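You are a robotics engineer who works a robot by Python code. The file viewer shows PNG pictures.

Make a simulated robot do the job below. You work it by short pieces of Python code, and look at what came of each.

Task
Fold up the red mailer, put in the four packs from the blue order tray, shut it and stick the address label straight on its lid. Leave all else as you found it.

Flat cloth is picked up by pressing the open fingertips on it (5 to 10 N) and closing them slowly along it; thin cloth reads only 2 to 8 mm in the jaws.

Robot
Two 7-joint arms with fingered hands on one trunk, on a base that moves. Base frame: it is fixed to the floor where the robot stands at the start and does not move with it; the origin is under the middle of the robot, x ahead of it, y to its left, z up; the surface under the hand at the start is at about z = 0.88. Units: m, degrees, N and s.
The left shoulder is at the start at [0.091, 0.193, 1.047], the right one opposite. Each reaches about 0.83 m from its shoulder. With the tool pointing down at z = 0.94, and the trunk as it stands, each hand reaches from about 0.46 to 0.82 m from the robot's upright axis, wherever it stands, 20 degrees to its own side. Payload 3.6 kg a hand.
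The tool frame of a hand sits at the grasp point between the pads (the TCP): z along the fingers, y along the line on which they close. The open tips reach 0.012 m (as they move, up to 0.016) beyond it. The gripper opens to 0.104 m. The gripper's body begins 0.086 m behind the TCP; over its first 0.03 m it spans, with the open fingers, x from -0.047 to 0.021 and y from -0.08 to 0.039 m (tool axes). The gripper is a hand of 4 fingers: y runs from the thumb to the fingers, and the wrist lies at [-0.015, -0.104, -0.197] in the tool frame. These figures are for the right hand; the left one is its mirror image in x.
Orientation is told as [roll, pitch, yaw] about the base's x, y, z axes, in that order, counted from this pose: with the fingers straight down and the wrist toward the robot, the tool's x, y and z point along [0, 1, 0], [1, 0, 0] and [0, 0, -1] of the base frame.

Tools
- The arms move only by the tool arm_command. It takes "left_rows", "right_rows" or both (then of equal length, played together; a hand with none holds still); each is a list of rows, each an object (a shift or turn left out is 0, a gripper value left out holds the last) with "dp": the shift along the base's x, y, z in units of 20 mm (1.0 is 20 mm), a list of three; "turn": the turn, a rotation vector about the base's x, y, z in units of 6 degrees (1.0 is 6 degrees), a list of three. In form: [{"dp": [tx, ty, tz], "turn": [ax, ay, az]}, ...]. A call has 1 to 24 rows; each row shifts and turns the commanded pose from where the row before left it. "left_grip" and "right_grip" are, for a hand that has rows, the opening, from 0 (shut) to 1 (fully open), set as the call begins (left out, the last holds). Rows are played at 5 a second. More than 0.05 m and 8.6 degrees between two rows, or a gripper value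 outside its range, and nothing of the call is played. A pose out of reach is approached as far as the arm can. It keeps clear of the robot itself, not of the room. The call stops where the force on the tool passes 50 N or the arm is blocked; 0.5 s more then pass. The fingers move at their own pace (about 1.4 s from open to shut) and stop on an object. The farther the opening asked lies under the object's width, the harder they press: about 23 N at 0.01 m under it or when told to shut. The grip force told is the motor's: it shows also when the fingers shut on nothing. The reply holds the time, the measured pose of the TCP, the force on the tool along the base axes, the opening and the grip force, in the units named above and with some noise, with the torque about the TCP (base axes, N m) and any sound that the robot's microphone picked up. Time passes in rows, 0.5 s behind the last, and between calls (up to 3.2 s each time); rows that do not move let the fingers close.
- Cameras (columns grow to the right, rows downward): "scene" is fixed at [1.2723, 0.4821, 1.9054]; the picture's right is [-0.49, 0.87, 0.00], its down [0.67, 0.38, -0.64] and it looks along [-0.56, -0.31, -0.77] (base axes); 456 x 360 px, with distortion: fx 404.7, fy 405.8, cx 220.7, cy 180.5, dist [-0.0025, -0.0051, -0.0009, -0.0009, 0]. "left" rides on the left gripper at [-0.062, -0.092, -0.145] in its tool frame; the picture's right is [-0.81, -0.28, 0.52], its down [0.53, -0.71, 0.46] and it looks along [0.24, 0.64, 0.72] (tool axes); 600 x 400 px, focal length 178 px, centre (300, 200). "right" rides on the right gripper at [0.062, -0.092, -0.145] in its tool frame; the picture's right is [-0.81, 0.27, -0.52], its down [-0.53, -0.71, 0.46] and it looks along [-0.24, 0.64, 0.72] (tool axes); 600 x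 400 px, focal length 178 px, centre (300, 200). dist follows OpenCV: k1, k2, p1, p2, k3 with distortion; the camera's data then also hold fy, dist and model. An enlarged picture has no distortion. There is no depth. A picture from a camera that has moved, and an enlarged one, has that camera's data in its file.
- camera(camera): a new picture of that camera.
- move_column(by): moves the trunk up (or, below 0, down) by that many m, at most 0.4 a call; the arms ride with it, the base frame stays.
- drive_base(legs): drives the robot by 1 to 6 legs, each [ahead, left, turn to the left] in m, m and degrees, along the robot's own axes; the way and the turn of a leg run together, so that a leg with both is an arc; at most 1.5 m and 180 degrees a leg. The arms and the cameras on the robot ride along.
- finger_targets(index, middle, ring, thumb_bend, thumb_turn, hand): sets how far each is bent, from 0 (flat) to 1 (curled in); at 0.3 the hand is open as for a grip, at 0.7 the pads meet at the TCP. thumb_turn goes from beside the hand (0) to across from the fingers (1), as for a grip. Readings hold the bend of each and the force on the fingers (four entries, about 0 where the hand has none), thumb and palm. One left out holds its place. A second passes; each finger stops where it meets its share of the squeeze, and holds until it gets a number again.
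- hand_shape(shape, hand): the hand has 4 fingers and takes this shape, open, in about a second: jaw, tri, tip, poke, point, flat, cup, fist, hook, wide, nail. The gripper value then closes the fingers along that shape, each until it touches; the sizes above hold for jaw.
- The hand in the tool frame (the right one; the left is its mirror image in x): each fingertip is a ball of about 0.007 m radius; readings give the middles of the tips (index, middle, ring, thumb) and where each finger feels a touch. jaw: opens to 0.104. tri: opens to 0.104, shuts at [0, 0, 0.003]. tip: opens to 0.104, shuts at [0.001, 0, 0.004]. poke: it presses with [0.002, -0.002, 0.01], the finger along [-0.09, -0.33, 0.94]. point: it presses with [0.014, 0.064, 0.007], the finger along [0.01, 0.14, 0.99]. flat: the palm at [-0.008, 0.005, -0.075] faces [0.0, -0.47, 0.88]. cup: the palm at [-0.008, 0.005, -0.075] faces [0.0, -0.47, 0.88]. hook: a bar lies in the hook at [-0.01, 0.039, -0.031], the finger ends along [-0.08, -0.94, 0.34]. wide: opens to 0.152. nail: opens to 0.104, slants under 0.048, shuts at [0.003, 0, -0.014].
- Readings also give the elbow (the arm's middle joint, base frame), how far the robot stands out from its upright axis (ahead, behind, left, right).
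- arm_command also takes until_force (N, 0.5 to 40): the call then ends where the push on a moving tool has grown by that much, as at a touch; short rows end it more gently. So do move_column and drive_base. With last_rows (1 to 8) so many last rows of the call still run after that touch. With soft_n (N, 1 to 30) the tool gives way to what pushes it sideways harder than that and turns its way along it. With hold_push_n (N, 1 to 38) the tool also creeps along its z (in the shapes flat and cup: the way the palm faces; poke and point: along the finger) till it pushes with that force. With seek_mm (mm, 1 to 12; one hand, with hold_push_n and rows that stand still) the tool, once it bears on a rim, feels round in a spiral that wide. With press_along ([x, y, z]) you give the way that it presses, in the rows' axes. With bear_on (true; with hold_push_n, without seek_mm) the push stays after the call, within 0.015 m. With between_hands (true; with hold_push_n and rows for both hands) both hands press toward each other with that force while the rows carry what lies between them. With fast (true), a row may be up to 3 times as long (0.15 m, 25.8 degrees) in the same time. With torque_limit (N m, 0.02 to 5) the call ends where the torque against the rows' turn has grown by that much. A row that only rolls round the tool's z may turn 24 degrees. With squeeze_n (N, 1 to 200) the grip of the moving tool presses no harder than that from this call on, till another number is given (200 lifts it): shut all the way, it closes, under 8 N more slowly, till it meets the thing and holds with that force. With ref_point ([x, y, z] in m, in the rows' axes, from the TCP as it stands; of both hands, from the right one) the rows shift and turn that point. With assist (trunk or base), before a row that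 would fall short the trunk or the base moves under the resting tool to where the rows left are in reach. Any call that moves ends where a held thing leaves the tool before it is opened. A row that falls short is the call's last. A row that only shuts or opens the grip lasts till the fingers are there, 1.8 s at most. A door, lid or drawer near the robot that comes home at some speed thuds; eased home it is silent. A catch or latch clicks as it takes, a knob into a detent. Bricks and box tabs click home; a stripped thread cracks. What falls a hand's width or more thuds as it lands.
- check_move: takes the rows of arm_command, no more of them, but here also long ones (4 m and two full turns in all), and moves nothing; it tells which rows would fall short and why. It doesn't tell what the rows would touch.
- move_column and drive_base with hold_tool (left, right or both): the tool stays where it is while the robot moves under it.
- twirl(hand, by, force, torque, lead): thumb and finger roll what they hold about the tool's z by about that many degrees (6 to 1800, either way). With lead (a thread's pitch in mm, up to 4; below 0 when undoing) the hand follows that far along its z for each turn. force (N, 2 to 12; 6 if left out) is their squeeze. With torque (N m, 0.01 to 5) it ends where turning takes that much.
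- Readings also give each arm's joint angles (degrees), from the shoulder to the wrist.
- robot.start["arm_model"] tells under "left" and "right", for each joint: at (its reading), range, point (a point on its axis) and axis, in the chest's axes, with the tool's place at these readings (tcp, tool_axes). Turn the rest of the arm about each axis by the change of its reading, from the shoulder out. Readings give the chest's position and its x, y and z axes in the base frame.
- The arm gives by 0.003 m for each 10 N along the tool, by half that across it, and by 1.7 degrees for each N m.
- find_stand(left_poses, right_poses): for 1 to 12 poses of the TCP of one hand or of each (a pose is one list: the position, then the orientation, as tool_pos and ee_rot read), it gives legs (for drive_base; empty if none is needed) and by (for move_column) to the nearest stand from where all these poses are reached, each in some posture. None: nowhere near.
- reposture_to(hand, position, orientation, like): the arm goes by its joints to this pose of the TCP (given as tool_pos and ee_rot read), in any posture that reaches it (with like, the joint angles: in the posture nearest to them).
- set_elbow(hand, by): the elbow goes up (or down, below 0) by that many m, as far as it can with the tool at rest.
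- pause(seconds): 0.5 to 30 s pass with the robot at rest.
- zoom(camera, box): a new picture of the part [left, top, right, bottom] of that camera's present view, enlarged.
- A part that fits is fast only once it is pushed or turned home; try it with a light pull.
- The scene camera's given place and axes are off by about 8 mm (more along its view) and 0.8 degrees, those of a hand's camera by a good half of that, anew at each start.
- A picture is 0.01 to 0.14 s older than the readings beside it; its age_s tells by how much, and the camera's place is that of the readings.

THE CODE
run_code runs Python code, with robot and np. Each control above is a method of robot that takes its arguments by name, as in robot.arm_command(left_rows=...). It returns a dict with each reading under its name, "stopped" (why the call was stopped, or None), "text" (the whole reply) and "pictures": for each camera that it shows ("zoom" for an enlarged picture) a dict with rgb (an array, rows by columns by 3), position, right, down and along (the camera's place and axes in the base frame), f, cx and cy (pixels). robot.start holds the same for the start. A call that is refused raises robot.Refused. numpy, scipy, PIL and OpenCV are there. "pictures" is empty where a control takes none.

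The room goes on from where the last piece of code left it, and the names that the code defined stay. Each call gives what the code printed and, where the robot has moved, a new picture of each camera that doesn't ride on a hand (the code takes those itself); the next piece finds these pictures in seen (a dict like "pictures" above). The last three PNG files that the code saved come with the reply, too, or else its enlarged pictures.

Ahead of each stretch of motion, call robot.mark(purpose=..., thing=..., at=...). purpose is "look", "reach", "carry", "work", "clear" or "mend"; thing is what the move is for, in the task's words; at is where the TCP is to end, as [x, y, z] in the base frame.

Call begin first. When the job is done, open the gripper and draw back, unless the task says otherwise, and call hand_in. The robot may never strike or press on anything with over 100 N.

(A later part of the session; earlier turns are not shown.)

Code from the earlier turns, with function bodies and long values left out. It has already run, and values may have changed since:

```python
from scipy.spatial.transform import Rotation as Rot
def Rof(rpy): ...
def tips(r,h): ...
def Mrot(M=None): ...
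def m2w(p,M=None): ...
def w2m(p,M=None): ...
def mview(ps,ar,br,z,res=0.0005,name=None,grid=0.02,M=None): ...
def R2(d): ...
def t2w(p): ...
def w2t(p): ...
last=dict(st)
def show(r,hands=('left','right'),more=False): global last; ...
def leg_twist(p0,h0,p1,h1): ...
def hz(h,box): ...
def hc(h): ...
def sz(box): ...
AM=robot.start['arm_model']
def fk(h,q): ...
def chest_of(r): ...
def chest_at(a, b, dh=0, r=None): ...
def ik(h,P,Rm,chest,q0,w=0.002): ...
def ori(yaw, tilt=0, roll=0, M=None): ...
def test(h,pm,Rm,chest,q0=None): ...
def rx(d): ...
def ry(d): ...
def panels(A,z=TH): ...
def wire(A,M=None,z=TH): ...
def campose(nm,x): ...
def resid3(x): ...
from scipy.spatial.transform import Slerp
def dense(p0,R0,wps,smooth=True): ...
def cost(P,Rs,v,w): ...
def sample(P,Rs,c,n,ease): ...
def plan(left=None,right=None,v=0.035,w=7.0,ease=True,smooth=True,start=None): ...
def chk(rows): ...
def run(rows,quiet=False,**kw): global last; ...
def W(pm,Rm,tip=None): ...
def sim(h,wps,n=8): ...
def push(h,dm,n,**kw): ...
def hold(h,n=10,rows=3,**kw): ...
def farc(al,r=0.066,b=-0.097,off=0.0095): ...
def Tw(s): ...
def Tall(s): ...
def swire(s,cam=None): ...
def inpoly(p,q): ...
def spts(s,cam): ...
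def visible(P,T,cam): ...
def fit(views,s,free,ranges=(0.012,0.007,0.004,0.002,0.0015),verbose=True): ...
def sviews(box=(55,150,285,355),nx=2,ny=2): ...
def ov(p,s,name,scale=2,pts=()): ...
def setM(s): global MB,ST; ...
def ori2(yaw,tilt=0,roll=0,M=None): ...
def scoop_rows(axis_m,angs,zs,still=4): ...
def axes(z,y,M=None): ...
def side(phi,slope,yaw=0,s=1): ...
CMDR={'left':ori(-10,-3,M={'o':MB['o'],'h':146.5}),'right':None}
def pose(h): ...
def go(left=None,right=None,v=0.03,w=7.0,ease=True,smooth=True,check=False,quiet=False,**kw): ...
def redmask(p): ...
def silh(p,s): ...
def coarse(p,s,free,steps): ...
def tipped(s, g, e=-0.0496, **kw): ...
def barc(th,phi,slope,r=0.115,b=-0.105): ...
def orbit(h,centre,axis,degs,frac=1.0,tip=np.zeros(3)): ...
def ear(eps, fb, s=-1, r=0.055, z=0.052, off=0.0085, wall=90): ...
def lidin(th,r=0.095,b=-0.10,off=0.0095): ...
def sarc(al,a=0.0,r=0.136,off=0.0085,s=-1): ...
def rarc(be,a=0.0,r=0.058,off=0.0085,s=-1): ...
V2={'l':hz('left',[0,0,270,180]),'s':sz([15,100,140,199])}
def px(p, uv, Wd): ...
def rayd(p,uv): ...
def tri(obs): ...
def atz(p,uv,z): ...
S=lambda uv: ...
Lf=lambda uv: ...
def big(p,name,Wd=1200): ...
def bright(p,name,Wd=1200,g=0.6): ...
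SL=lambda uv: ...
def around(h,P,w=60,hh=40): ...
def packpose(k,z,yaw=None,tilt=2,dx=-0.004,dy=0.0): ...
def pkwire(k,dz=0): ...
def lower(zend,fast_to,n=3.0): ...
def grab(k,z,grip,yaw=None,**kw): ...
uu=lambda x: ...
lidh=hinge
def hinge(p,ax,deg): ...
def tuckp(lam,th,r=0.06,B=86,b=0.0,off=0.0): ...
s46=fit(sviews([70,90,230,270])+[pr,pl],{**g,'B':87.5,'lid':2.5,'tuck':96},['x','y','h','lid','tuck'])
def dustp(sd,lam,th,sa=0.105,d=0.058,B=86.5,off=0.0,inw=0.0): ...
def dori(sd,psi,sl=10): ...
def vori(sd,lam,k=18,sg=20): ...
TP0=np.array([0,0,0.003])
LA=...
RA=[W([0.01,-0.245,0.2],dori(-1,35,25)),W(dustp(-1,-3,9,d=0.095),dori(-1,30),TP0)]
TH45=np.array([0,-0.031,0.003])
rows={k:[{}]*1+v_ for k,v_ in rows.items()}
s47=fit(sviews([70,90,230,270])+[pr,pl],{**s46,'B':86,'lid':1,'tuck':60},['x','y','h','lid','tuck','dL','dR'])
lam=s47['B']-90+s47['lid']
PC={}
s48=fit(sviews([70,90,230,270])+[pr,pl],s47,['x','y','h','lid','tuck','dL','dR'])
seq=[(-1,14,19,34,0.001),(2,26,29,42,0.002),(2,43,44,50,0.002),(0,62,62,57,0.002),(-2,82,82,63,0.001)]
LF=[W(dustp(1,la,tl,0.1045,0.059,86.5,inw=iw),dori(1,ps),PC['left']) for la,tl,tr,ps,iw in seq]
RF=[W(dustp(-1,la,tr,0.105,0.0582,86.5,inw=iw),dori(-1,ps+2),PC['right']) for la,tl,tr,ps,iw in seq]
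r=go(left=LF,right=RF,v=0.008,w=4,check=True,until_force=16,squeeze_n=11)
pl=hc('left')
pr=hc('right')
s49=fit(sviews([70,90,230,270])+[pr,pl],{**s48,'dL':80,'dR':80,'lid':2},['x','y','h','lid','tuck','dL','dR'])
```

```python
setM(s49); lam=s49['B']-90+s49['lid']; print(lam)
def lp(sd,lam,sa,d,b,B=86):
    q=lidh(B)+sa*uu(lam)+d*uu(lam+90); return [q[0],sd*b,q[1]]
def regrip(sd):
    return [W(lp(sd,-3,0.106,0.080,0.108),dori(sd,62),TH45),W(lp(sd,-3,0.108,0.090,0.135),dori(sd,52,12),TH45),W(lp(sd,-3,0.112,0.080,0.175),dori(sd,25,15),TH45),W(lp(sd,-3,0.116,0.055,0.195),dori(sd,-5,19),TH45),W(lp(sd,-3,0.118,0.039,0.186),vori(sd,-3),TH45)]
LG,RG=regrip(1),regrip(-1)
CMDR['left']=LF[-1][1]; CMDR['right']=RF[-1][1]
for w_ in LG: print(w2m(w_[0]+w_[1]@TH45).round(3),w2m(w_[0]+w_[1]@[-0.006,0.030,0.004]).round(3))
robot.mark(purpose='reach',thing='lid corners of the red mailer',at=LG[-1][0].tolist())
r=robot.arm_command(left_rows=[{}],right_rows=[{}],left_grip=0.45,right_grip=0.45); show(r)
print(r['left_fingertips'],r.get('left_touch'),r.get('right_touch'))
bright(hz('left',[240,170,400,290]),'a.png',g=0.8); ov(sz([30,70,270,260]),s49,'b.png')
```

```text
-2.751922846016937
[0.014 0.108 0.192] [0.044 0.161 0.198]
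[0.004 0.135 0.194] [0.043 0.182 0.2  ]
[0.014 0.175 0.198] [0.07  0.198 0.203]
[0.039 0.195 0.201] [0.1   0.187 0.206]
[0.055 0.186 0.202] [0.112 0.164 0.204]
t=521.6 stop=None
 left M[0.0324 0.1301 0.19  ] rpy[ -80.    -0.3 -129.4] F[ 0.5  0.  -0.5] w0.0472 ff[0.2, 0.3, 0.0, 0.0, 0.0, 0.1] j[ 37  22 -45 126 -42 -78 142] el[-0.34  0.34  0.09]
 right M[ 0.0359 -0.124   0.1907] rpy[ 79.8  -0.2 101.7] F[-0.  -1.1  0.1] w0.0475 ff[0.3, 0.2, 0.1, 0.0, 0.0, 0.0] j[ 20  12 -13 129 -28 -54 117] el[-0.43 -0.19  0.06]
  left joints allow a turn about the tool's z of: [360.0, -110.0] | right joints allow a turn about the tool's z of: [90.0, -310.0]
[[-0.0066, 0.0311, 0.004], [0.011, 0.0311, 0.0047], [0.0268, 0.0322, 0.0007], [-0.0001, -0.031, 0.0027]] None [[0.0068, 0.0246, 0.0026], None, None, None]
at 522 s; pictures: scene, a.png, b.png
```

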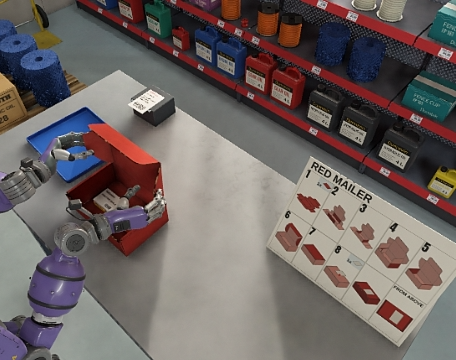

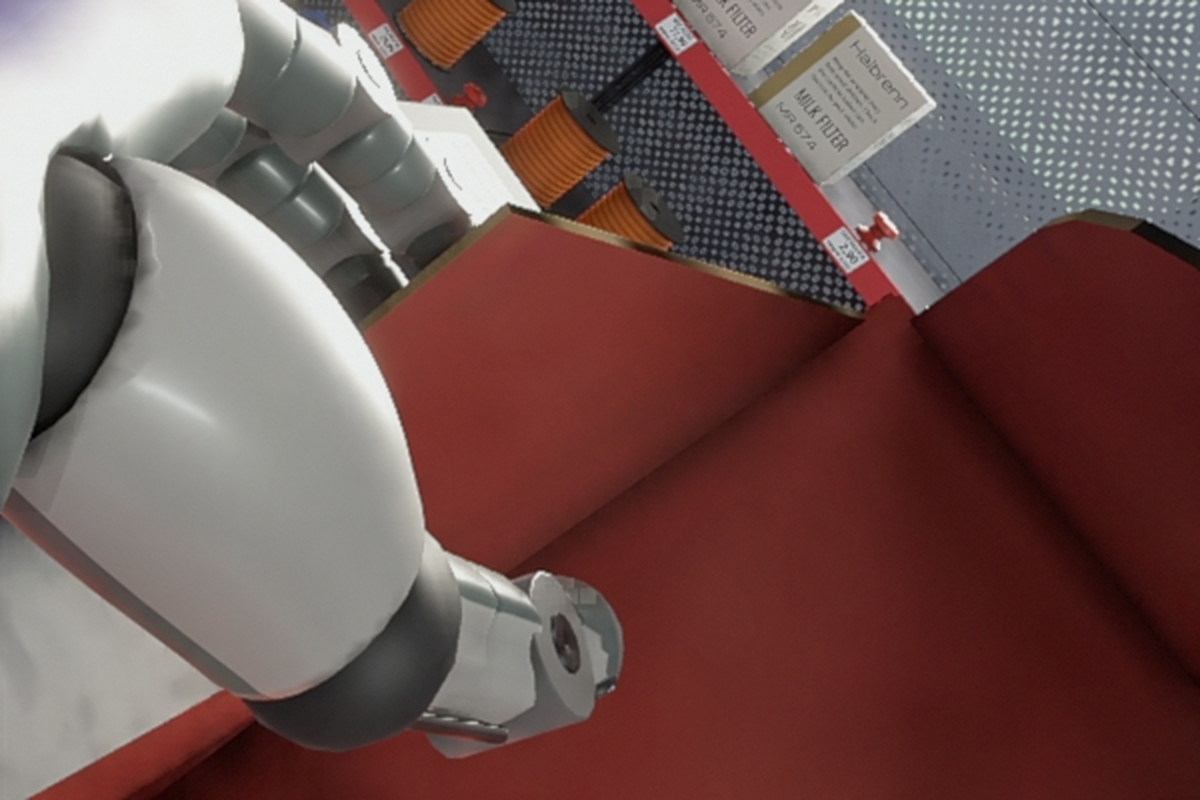

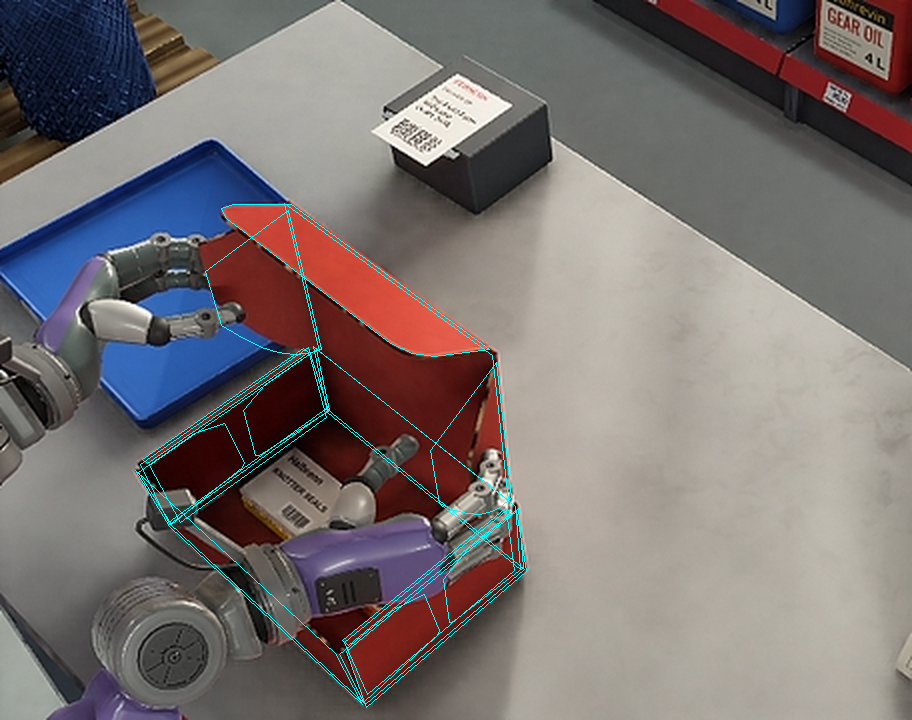

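```python
CMDR['left']=None; CMDR['right']=None
r=go(left=LG,right=RG,v=0.025,w=7,check=True)
pl=hc('left'); pr=hc('right')
s50=fit(sviews([70,90,230,270])+[pr,pl],{**s49,'dL':50,'dR':52},['x','y','h','lid','tuck','dL','dR'])
ov(pl,s50,'a.png'); ov(sz([30,70,270,260]),s50,'b.png'); ov(pr,s50,'c.png')
print(w2m(tips(r,'left')).round(4),w2m(tips(r,'right')).round(4))
```

```text
t=525.7 stop=None
 left M[0.0853 0.1754 0.1999] rpy[-70.8   2.7 147.9] F[ 0.7 -0.7  0.7] w0.0469 ff[0.0, 0.0, 0.0, 0.1, 0.0, 0.0] j[ 118   44 -130   69   22   49  147] el[-0.2   0.45  0.39]
 right M[ 0.0859 -0.1782  0.2007] rpy[  71.2    3.2 -175.2] F[0.4 0.1 0.6] w0.0468 ff[0.0, 0.0, 0.0, 0.0, 0.0, 0.0] j[ 107   46 -115   46    7   70  155] el[-0.22 -0.35  0.35]
  left joints allow a turn about the tool's z of: [50.0, -20.0] | right joints allow a turn about the tool's z of: [20.0, -20.0]
fit: {'x': 0.7917, 'y': -0.139, 'h': 166.6, 'lid': 2.0, 'tuck': 60.2, 'dL': 50.0, 'dR': 53.1}
  inliers {'F': '78/124', 'base': '4/21', 'dL': '94/103', 'dR': '118/151', 'eBL': '5/19', 'eBR': '2/25', 'eFL': '12/35', 'eFR': '11/35', 'iL': '40/52', 'iR': '4/27', 'oL': '17/46', 'oR': '40/58', 'tuck': '179/190'}
[[0.112  0.1601 0.2026]
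 [0.1132 0.1658 0.1871]
 [0.116  0.1742 0.1729]
 [0.0551 0.1829 0.2006]] [[ 0.1126 -0.163   0.204 ]
 [ 0.1144 -0.1679  0.1873]
 [ 0.1172 -0.1775  0.1738]
 [ 0.0553 -0.1853  0.2011]]
at 526 s; pictures: scene, a.png, b.png, c.png
```

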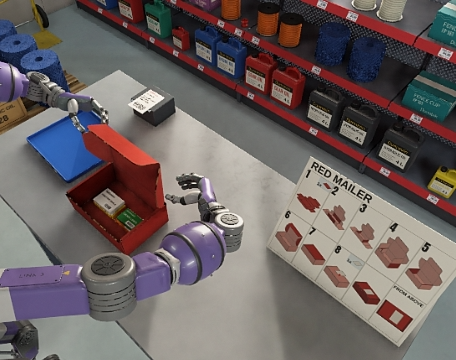

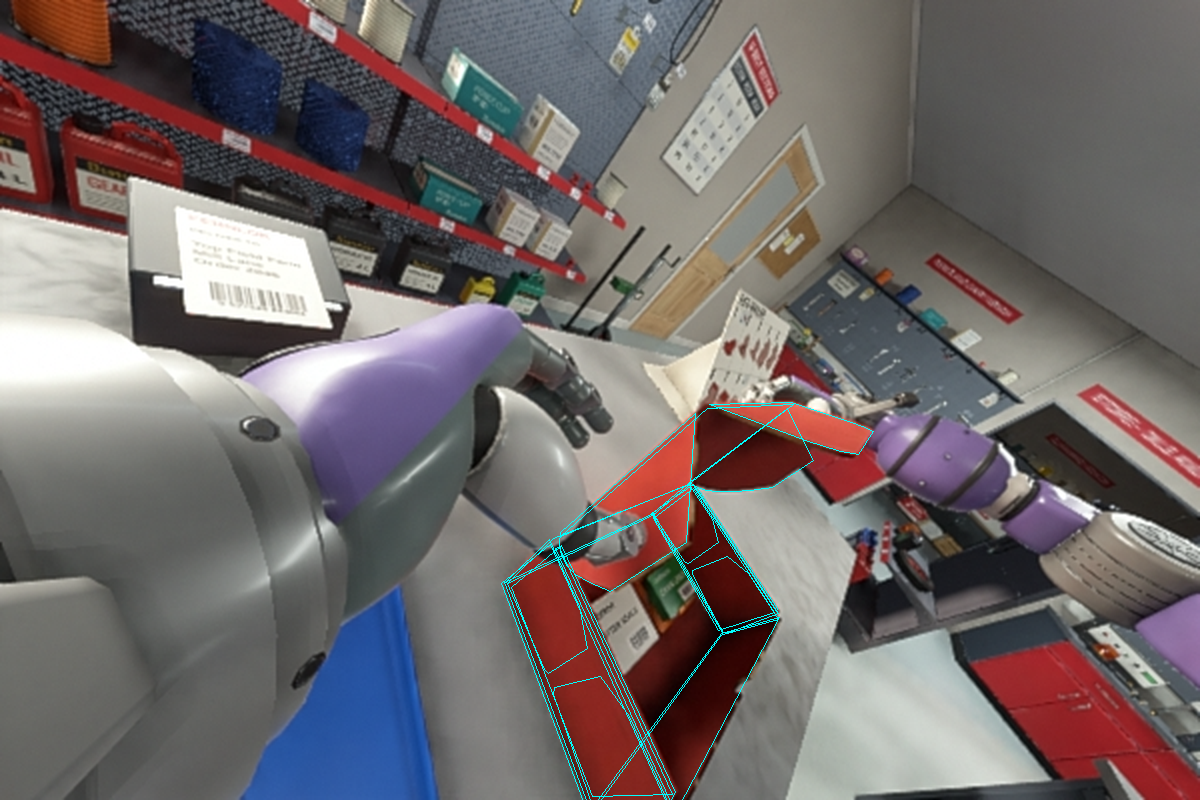

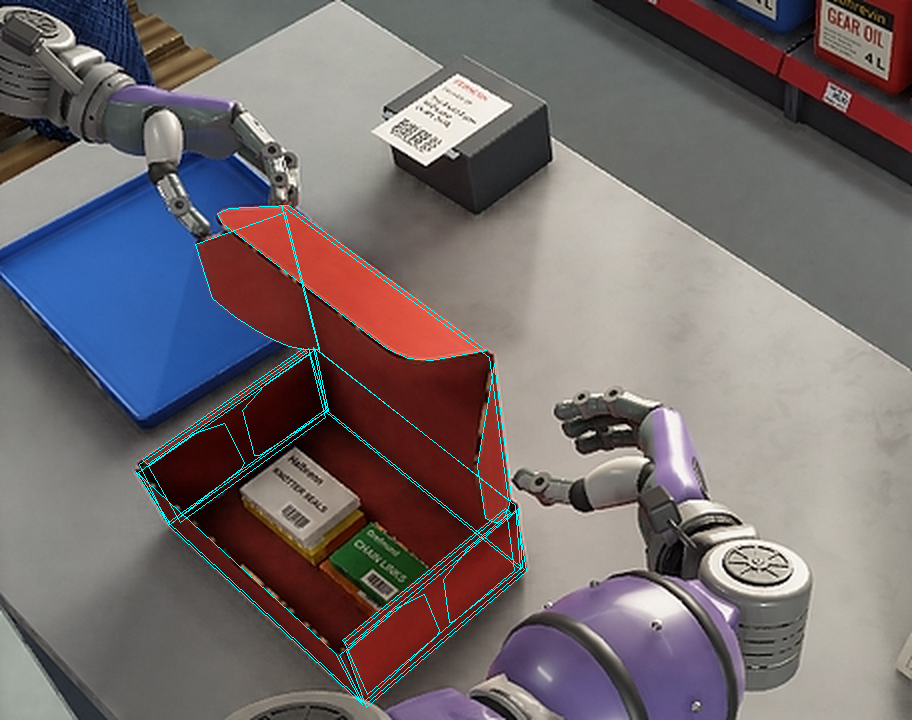

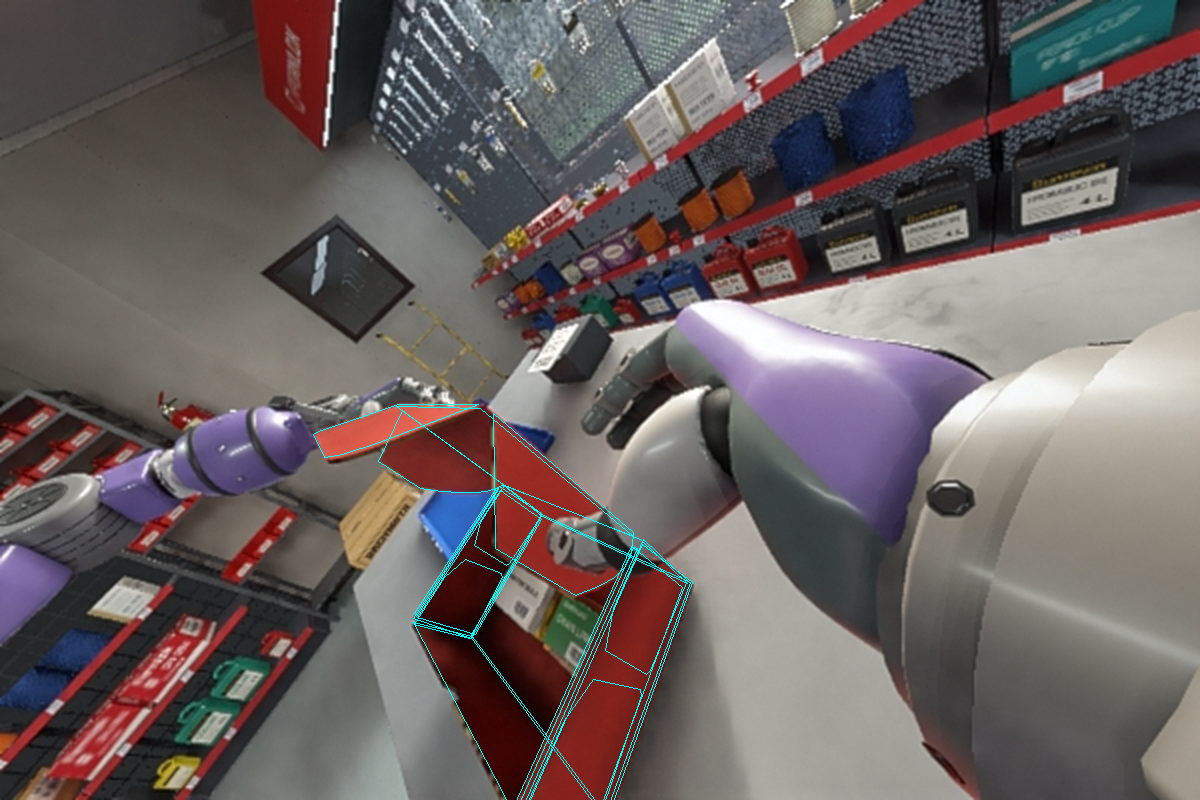

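```python
V2['l4']=hz('left',[55,85,190,175])
setM(s50)
CMDR['left']=None; CMDR['right']=None
def vpush(sd): return [W(lp(sd,-2,0.118,0.040,0.160),vori(sd,-2),TH45),W(lp(sd,-2,0.118,0.044,0.138),vori(sd,-2),TH45),W(lp(sd,-2,0.118,0.047,0.1195),vori(sd,-2),TH45)]
def vlow(sd,las): return [W(lp(sd,la,0.118,0.047,0.1195,B),vori(sd,la),TH45) for la,B in las]
LP,RP=vpush(1),vpush(-1)
las=[(8,88),(20,89.5),(32,90),(44,90),(56,90)]
chk(plan(left=LP+vlow(1,las),right=RP+vlow(-1,las)))
robot.mark(purpose='work',thing='dust flaps of the red mailer',at=LP[-1][0].tolist())
r=go(left=LP,right=RP,v=0.01,check=True,until_force=8)
pl=hc('left'); pr=hc('right')
s51=fit(sviews([70,90,230,270])+[pr,pl],{**s50,'dL':92,'dR':92},['x','y','h','lid','tuck','dL','dR'])
ov(hz('left',[220,170,460,370]),s51,'a.png'); ov(sz([50,90,240,250]),s51,'b.png'); ov(hz('right',[140,170,380,370]),s51,'c.png')
print(w2m(tips(r,'left')).round(4),w2m(tips(r,'right')).round(4))
```

```text
check(12 rows): every row is in reach
left fingertips at the last pose, as now bent (base frame): [[0.783, -0.237, 1.041], [0.768, -0.239, 1.033], [0.752, -0.244, 1.029], [0.804, -0.264, 0.99]]
right fingertips at the last pose, as now bent (base frame): [[0.83, -0.045, 1.04], [0.816, -0.037, 1.033], [0.806, -0.025, 1.028], [0.861, -0.031, 0.989]]
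t=528.9 stop=None
 left M[0.0761 0.1114 0.2016] rpy[-70.7   2.1 148.5] F[-0.3  1.9 -0.6] w0.0467 ff[0.0, 0.0, 0.0, 0.0, 1.8, 0.0] j[ 119   42 -128   79   26   37  143] el[-0.2   0.44  0.39]
 right M[ 0.076  -0.115   0.2011] rpy[  70.7    1.7 -175.2] F[ 1.5 -1.9 -1.4] w0.0470 ff[0.3, 0.0, 0.1, 0.0, 1.6, 0.0] j[ 111   49 -117   65    8   54  153] el[-0.23 -0.36  0.36]
  left joints allow a turn about the tool's z of: [60.0, -20.0] | right joints allow a turn about the tool's z of: [20.0, -40.0]
fit: {'x': 0.7915, 'y': -0.1388, 'h': 166.7, 'lid': 1.4, 'tuck': 61.3, 'dL': 95.2, 'dR': 93.6}
  inliers {'F': '80/102', 'base': '7/21', 'dL': '70/113', 'dR': '93/135', 'eBL': '1/8', 'eBR': '5/22', 'eFL': '4/36', 'eFR': '2/18', 'iL': '32/48', 'iR': '6/26', 'oL': '25/49', 'oR': '30/59', 'tuck': '167/183'}
[[0.1029 0.0964 0.2046]
 [0.1042 0.1021 0.1891]
 [0.1071 0.1105 0.175 ]
 [0.0458 0.1183 0.1997]] [[ 0.1026 -0.0999  0.2051]
 [ 0.1049 -0.1048  0.1885]
 [ 0.108  -0.1144  0.1751]
 [ 0.0447 -0.1222  0.201 ]]
at 529 s; pictures: scene, a.png, b.png, c.png
```

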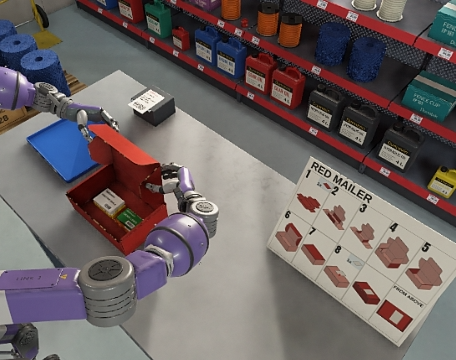

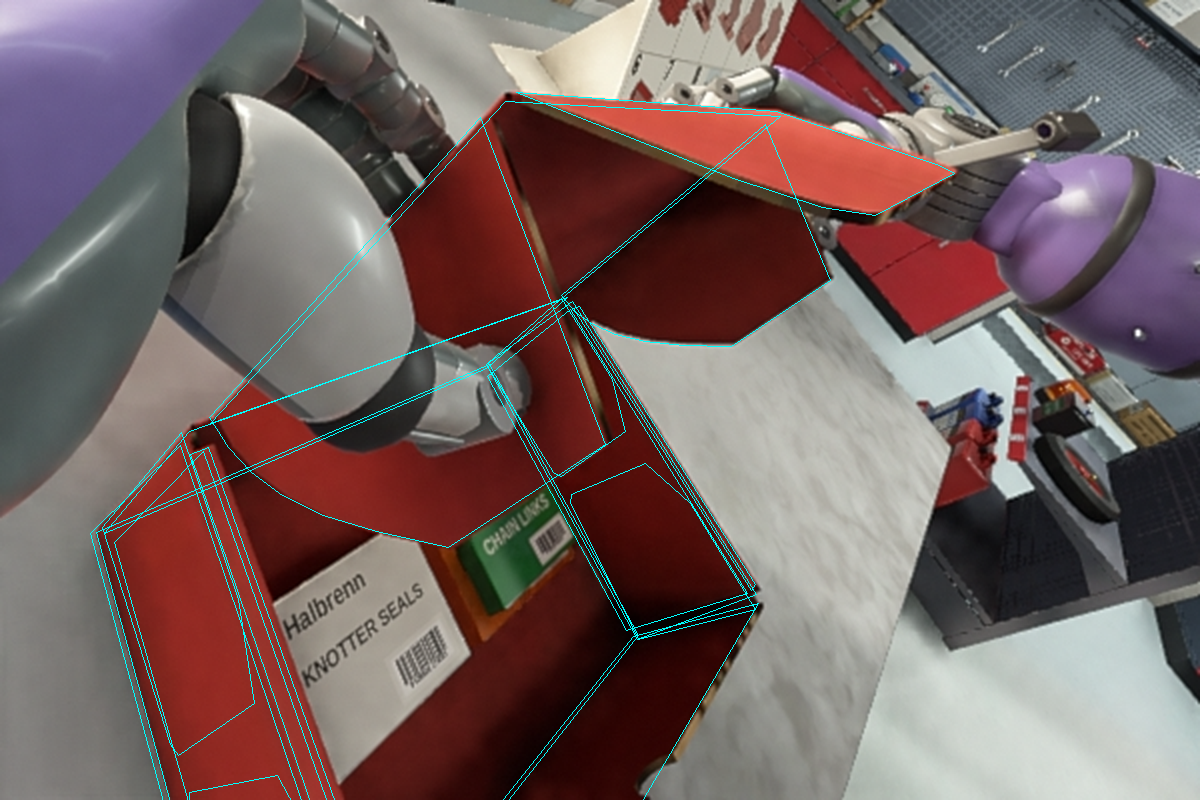

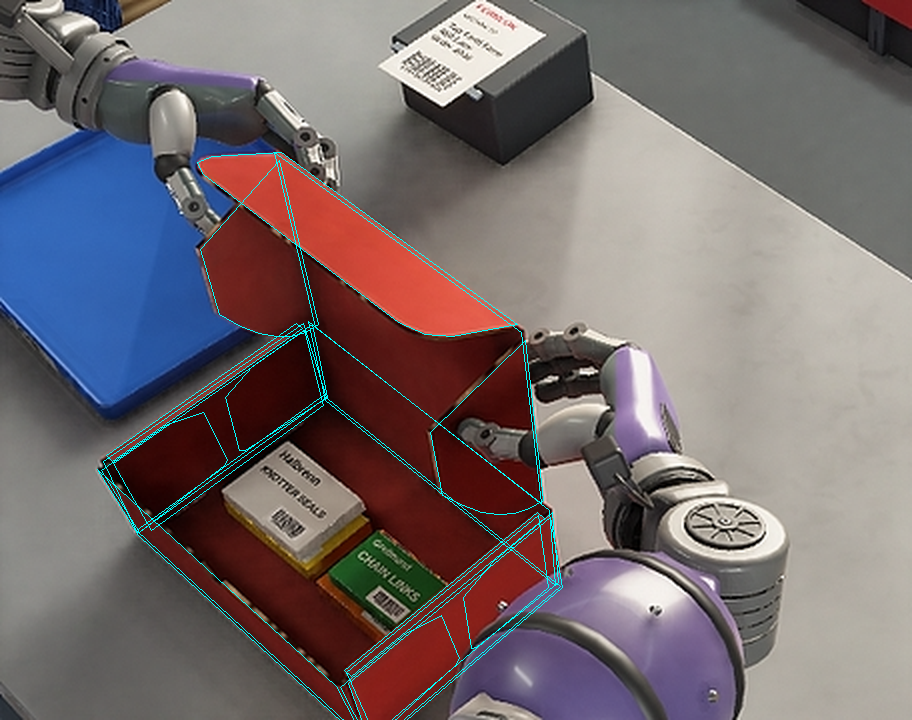

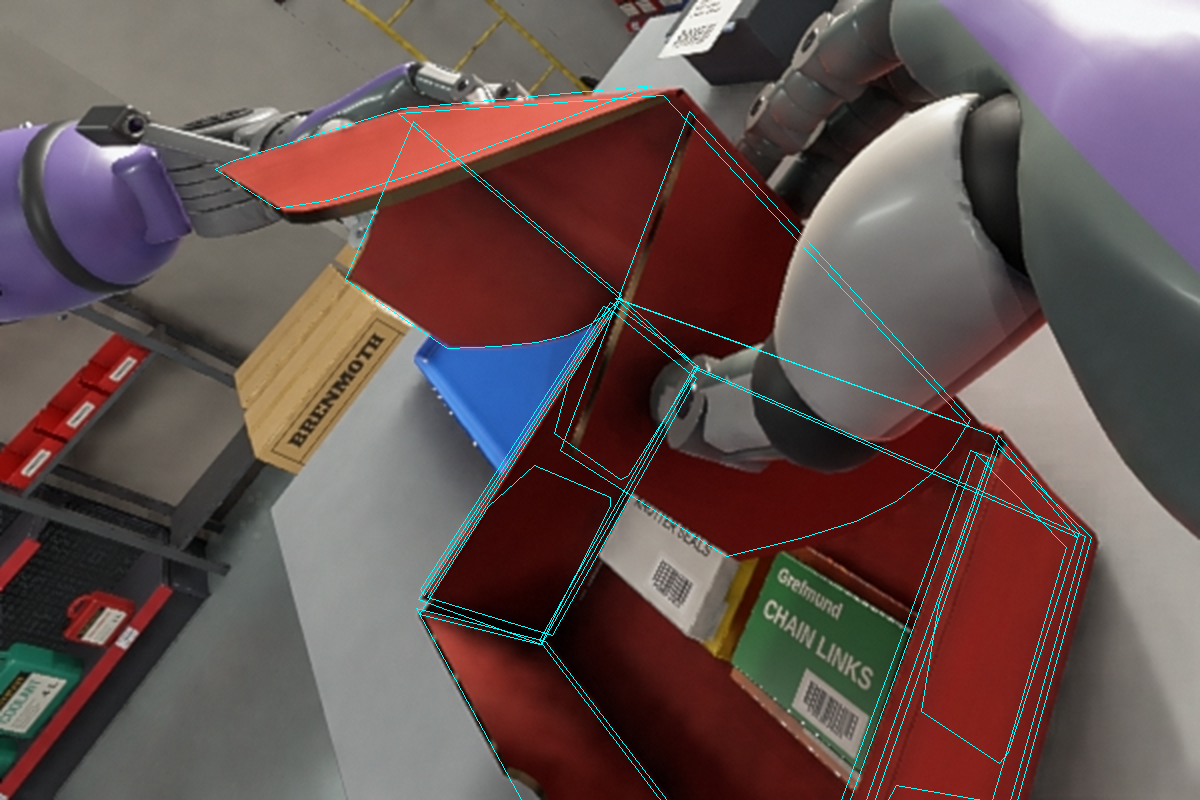

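```python
setM(s51)
def vlow(sd,las,b): return [W(lp(sd,la,0.118,0.047,b,B),vori(sd,la),TH45) for la,B in las]
LL,RL_=vlow(1,las,0.1200),vlow(-1,las,0.1205)
robot.mark(purpose='work',thing='lid of the red mailer',at=LL[-1][0].tolist())
r=go(left=LL,right=RL_,v=0.012,w=5,check=True,until_force=8)
pl=hc('left'); pr=hc('right')
s52=fit(sviews([70,110,230,270])+[pr,pl],{**s51,'B':90,'lid':55},['x','y','h','lid','tuck','dL','dR','F'])
ov(pl,s52,'a.png'); ov(sz([50,110,240,270]),s52,'b.png'); ov(pr,s52,'c.png')
print(w2m(tips(r,'left')).round(4),w2m(tips(r,'right')).round(4))
```

```text
t=534.4 stop=None
 left M[-0.0256  0.114   0.136 ] rpy[-45.5 -52.2 136.6] F[-1.1  1.4  0.1] w0.0470 ff[0.2, 0.0, 0.0, 0.1, 1.2, 0.1] j[ 71  59 -85  99  32  36  56] el[-0.29  0.49  0.26]
 right M[-0.0269 -0.1147  0.1342] rpy[  45.5  -52.4 -163.4] F[ 1.4 -2.1  1.1] w0.0464 ff[1.7, 0.0, 0.0, 0.0, 1.0, 0.0] j[ 77  65 -91  88  25  54  68] el[-0.32 -0.41  0.29]
  left joints allow a turn about the tool's z of: [360.0, -30.0] | right joints allow a turn about the tool's z of: [240.0, -360.0]
fit: {'x': 0.7935, 'y': -0.1375, 'h': 166.5, 'lid': 54.6, 'tuck': 58.6, 'dL': 95.0, 'dR': 95.9, 'F': 86.9}
  inliers {'F': '76/92', 'base': '2/5', 'dL': '30/56', 'dR': '35/73', 'eBL': '0/2', 'eBR': '1/6', 'eFL': '4/15', 'eFR': '9/22', 'iL': '2/4', 'iR': '4/13', 'oL': '28/33', 'oR': '50/62', 'tuck': '76/115'}
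[[-0.0141  0.1001  0.1613]
 [-0.0002  0.1047  0.1535]
 [ 0.0133  0.1131  0.1484]
 [-0.0424  0.1205  0.1118]] [[-0.0161 -0.0998  0.159 ]
 [-0.0009 -0.1048  0.1522]
 [ 0.0121 -0.1145  0.1477]
 [-0.0422 -0.1208  0.1084]]
at 534 s; pictures: scene, a.png, b.png, c.png
```

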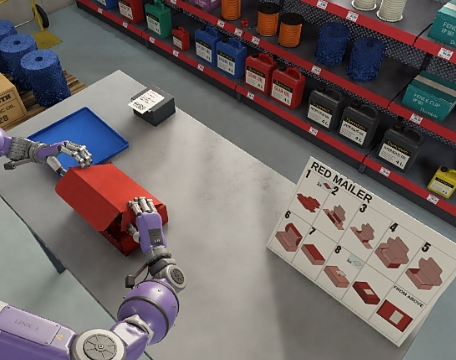

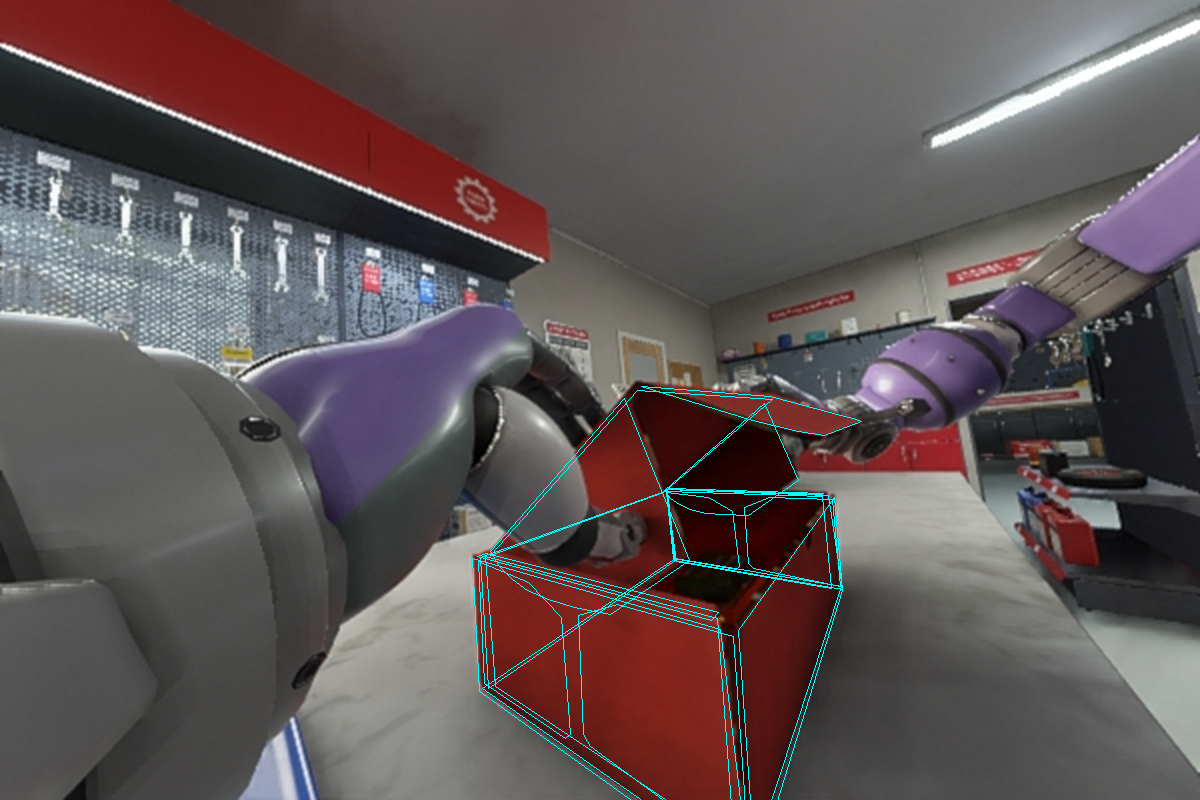

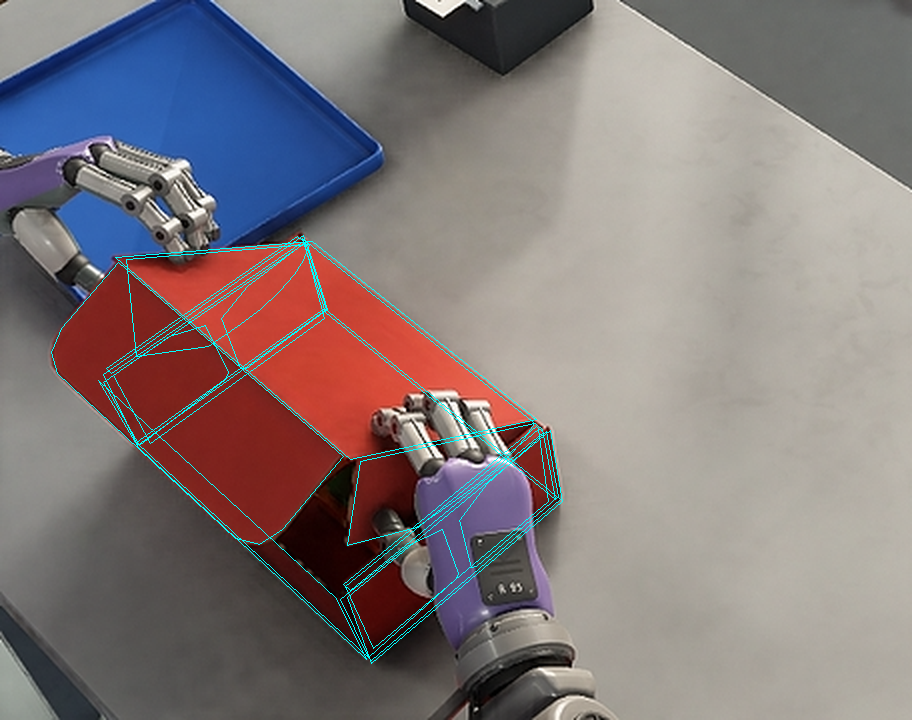

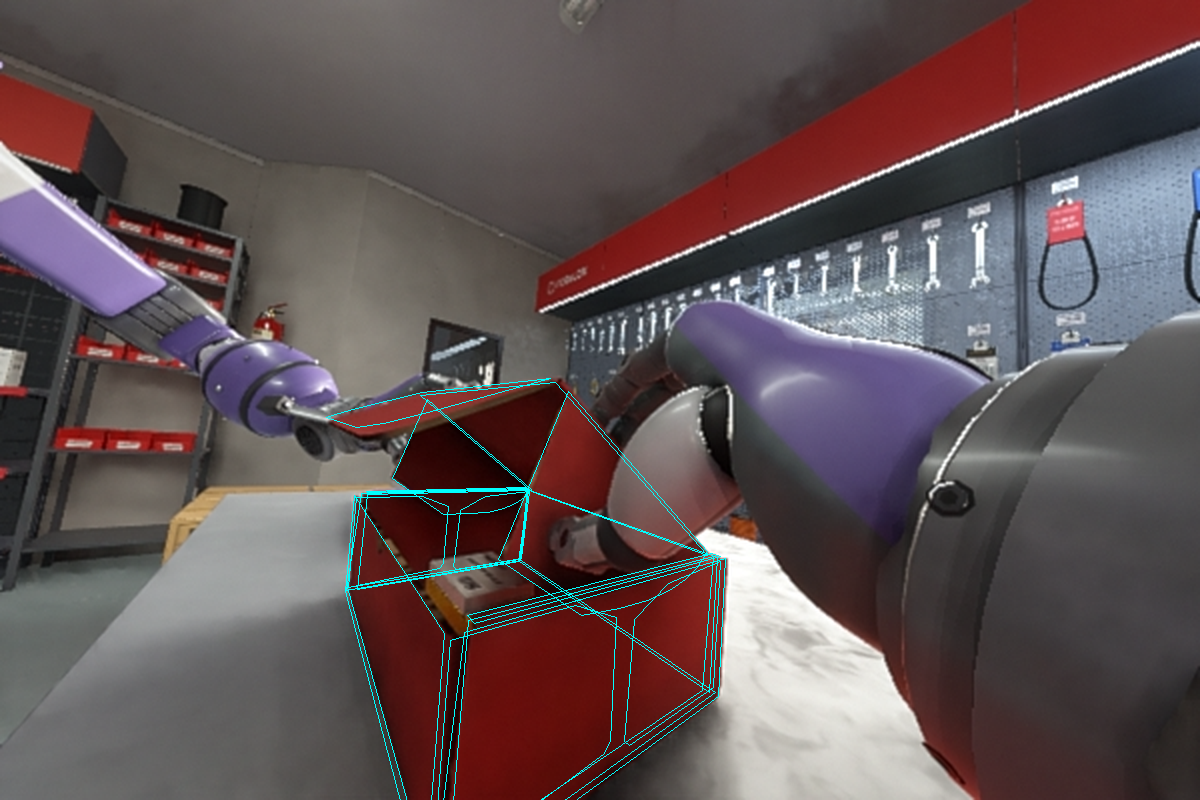

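```python
setM(s52); lam=s52['B']-90+s52['lid']
CMDR['left']=None
R0=pose('left')[1]; R1=ori(0,40); sl=Slerp([0,1],Rot.from_matrix([R0,R1])); mid=lambda t:sl([t]).as_matrix()[0]
th0=w2m(tips(last,'left')[3])
LA=[W(th0+[-0.003,0.026,0.012],mid(0.03),TH45),W([-0.072,0.145,0.172],mid(0.3),TH45),W([-0.100,0.07,0.192],mid(0.8),TH45),W(tuckp(lam,60,0.05,90,0.03,off=0.022),R1,TH45)]
LT=[W(tuckp(lam,th,r_,90,0.03,off=0.0085),R1,TH45) for th,r_ in [(60,0.05),(75,0.049),(90,0.048),(105,0.047)]]
for w_ in LA+LT: print('thumb',w2m(w_[0]+w_[1]@TH45).round(3),'index',w2m(w_[0]+w_[1]@[-0.006,0.031,0.004]).round(3))
print('corner',tuckp(lam,0,0,90))
chk(plan(left=LA+LT))
robot.mark(purpose='reach',thing='tuck flap of the red mailer',at=LA[-1][0].tolist())
r=go(left=LA,v=0.025,check=True); show(r,['right'])
pl=hc('left'); pr=hc('right')
s53=fit(sviews([70,110,230,270])+[pr,pl],{**s52,'dL':89},['x','y','h','lid','tuck','F'])
ov(pl,s53,'a.png'); ov(hz('right',[150,150,330,300]),s53,'c.png')
```

```text
thumb [-0.044  0.148  0.124] index [-0.015  0.126  0.175]
thumb [-0.072  0.145  0.172] index [-0.036  0.125  0.219]
thumb [-0.1    0.07   0.192] index [-0.054  0.059  0.233]
thumb [-0.103  0.03   0.174] index [-0.055  0.024  0.213]
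thumb [-0.097  0.03   0.162] index [-0.049  0.024  0.201]
thumb [-0.091  0.03   0.15 ] index [-0.043  0.024  0.189]
thumb [-0.083  0.03   0.141] index [-0.035  0.024  0.18 ]
thumb [-0.072  0.03   0.134] index [-0.024  0.024  0.173]
corner [np.float64(-0.04811903703357877), 0.0, np.float64(0.17478697200380433)]
check(14 rows): left hand would fall short: row 7, 8, 9, 10, 11, 12 (row 7: joint 4 at its end (1 is at the shoulder); short by 0.01 m and 4.0 degrees; another posture of the arm reaches the last pose; with assist the robot looks for a place from which the rows are in reach)
left fingertips at the last pose, as now bent (base frame): [[0.813, -0.167, 1.053], [0.809, -0.183, 1.052], [0.807, -0.199, 1.056], [0.858, -0.183, 1.014]]
NOT MOVED: left hand would fall short: row 8, 9, 10, 11, 12, 13 (row 8: joint 4 at its end (1 is at the shoulder); short by 0.016 m and 6.0 degrees; another posture of the arm reaches the last pose; with assist the robot looks for a place from which the rows are in reach)
left fingertips at the last pose, as now bent (base frame): [[0.843, -0.174, 1.093], [0.838, -0.19, 1.092], [0.836, -0.206, 1.096], [0.888, -0.19, 1.055]]
Traceback (most recent call last):
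  File "code138", line 12, in <module>
    r=go(left=LA,v=0.025,check=True); show(r,['right'])
  File "code45", line 13, in go
    if 'every row is in reach' not in c['text']: print('NOT MOVED:',c['text']); raise RuntimeError('reach')
                                                                                ^^^^^^^^^^^^^^^^^^^^^^^^^^^
RuntimeError: reach
at 534 s; pictures: scene
```

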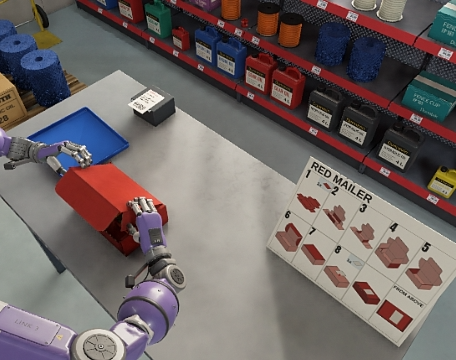

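```python
ch=chest_of(last); sh=ch[0]+ch[1]@np.asarray(AM['left']['point'][1])
q=np.array([50,20,0,144,0,0,0.]); pts=fk('left',q)[2]; print('min dist',np.linalg.norm(pts[5]-pts[1]),w2m(sh))
R1=ori(4,38); sl=Slerp([0,1],Rot.from_matrix([R0,R1])); mid=lambda t:sl([t]).as_matrix()[0]
bT=-0.005
LA=[W(th0+[-0.003,0.026,0.012],mid(0.03),TH45),W([-0.048,0.145,0.185],mid(0.2),TH45),W([-0.05,0.06,0.215],mid(0.55),TH45),W([-0.075,0.005,0.205],mid(0.9),TH45),W(tuckp(lam,60,0.05,90,bT,off=0.020),R1,TH45)]
LT=[W(tuckp(lam,th,r_,90,bT,off=0.0085),R1,TH45) for th,r_ in [(60,0.05),(75,0.049),(90,0.048),(105,0.047)]]
for w_ in LA+LT:
    wr=w_[0]+w_[1]@np.array([0.015,-0.104,-0.197]); print('thumb',w2m(w_[0]+w_[1]@TH45).round(3),'index',w2m(w_[0]+w_[1]@[-0.006,0.031,0.004]).round(3),'ring',w2m(w_[0]+w_[1]@[0.027,0.031,0.0]).round(3),'wrist',w2m(wr).round(3),np.linalg.norm(wr-sh).round(3))
chk(plan(left=LA+LT)); sim('left',LA+LT,8)
```

```text
min dist 0.2420510271181628 [-0.44344239  0.24999882  0.36925599]
thumb [-0.044  0.148  0.124] index [-0.015  0.126  0.174] ring [0.011 0.142 0.162] wrist [-0.102  0.352  0.149] 0.418
thumb [-0.048  0.145  0.185] index [-0.014  0.124  0.233] ring [0.009 0.146 0.222] wrist [-0.143  0.33   0.233] 0.339
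thumb [-0.05   0.06   0.215] index [-0.007  0.045  0.257] ring [0.005 0.075 0.251] wrist [-0.204  0.18   0.302] 0.258
thumb [-0.075  0.005  0.205] index [-0.026 -0.001  0.243] ring [-0.027  0.032  0.244] wrist [-0.256  0.035  0.315] 0.291
thumb [-0.102 -0.005  0.172] index [-0.052 -0.008  0.21 ] ring [-0.057  0.025  0.213] wrist [-0.283 -0.003  0.285] 0.311
thumb [-0.097 -0.005  0.162] index [-0.047 -0.008  0.199] ring [-0.052  0.025  0.202] wrist [-0.278 -0.003  0.274] 0.316
thumb [-0.091 -0.005  0.15 ] index [-0.042 -0.008  0.187] ring [-0.046  0.025  0.191] wrist [-0.273 -0.003  0.263] 0.323
thumb [-0.083 -0.005  0.141] index [-0.033 -0.008  0.178] ring [-0.038  0.025  0.181] wrist [-0.264 -0.003  0.253] 0.331
thumb [-0.072 -0.005  0.134] index [-0.023 -0.008  0.171] ring [-0.027  0.025  0.174] wrist [-0.254 -0.003  0.246] 0.339
check(14 rows): every row is in reach
left fingertips at the last pose, as now bent (base frame): [[0.819, -0.135, 1.051], [0.816, -0.152, 1.05], [0.815, -0.168, 1.054], [0.866, -0.148, 1.014]]
[-0.024  0.116  0.136] [ 71  59 -85 100  32  36  56] 0.000 0.0 el [-0.29  0.5   0.26] wr [-0.09  0.33  0.13]
[-0.029  0.141  0.17 ] [ 71  67 -80 111  38  26  52] 0.000 0.0 el [-0.32  0.52  0.28] wr [-0.12  0.35  0.18]
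[-0.03   0.136  0.215] [ 71  72 -73 126  99  10  -7] 0.000 0.0 el [-0.34  0.54  0.3 ] wr [-0.15  0.32  0.24]
[-0.029  0.098  0.231] [ 101   65 -102  137  157   35  -59] 0.000 0.0 el [-0.28  0.52  0.34] wr [-0.18  0.26  0.28]
[-0.029  0.056  0.238] [ 145   27 -147  140  164   72  -27] 0.001 1.5 el [-0.19  0.38  0.51] wr [-0.2   0.18  0.3 ]
[-0.035  0.029  0.235] [  30   -7  -31  140  164   75 -163] 0.000 0.0 el [-0.36  0.19  0.07] wr [-0.23  0.11  0.31]
[-0.049  0.008  0.228] [  28  -14  -43  135  139   79 -160] 0.000 0.0 el [-0.38  0.15  0.08] wr [-0.25  0.05  0.32]
[-0.079 -0.003  0.195] [  23  -15  -54  129  120   81 -151] 0.000 0.0 el [-0.41  0.15  0.07] wr [-0.28 -0.    0.29]
[-0.05  -0.003  0.155] [  23  -11  -50  123  123   75 -144] 0.000 0.0 el [-0.41  0.17  0.07] wr [-0.25 -0.    0.25]
at 534 s; pictures: scene
```

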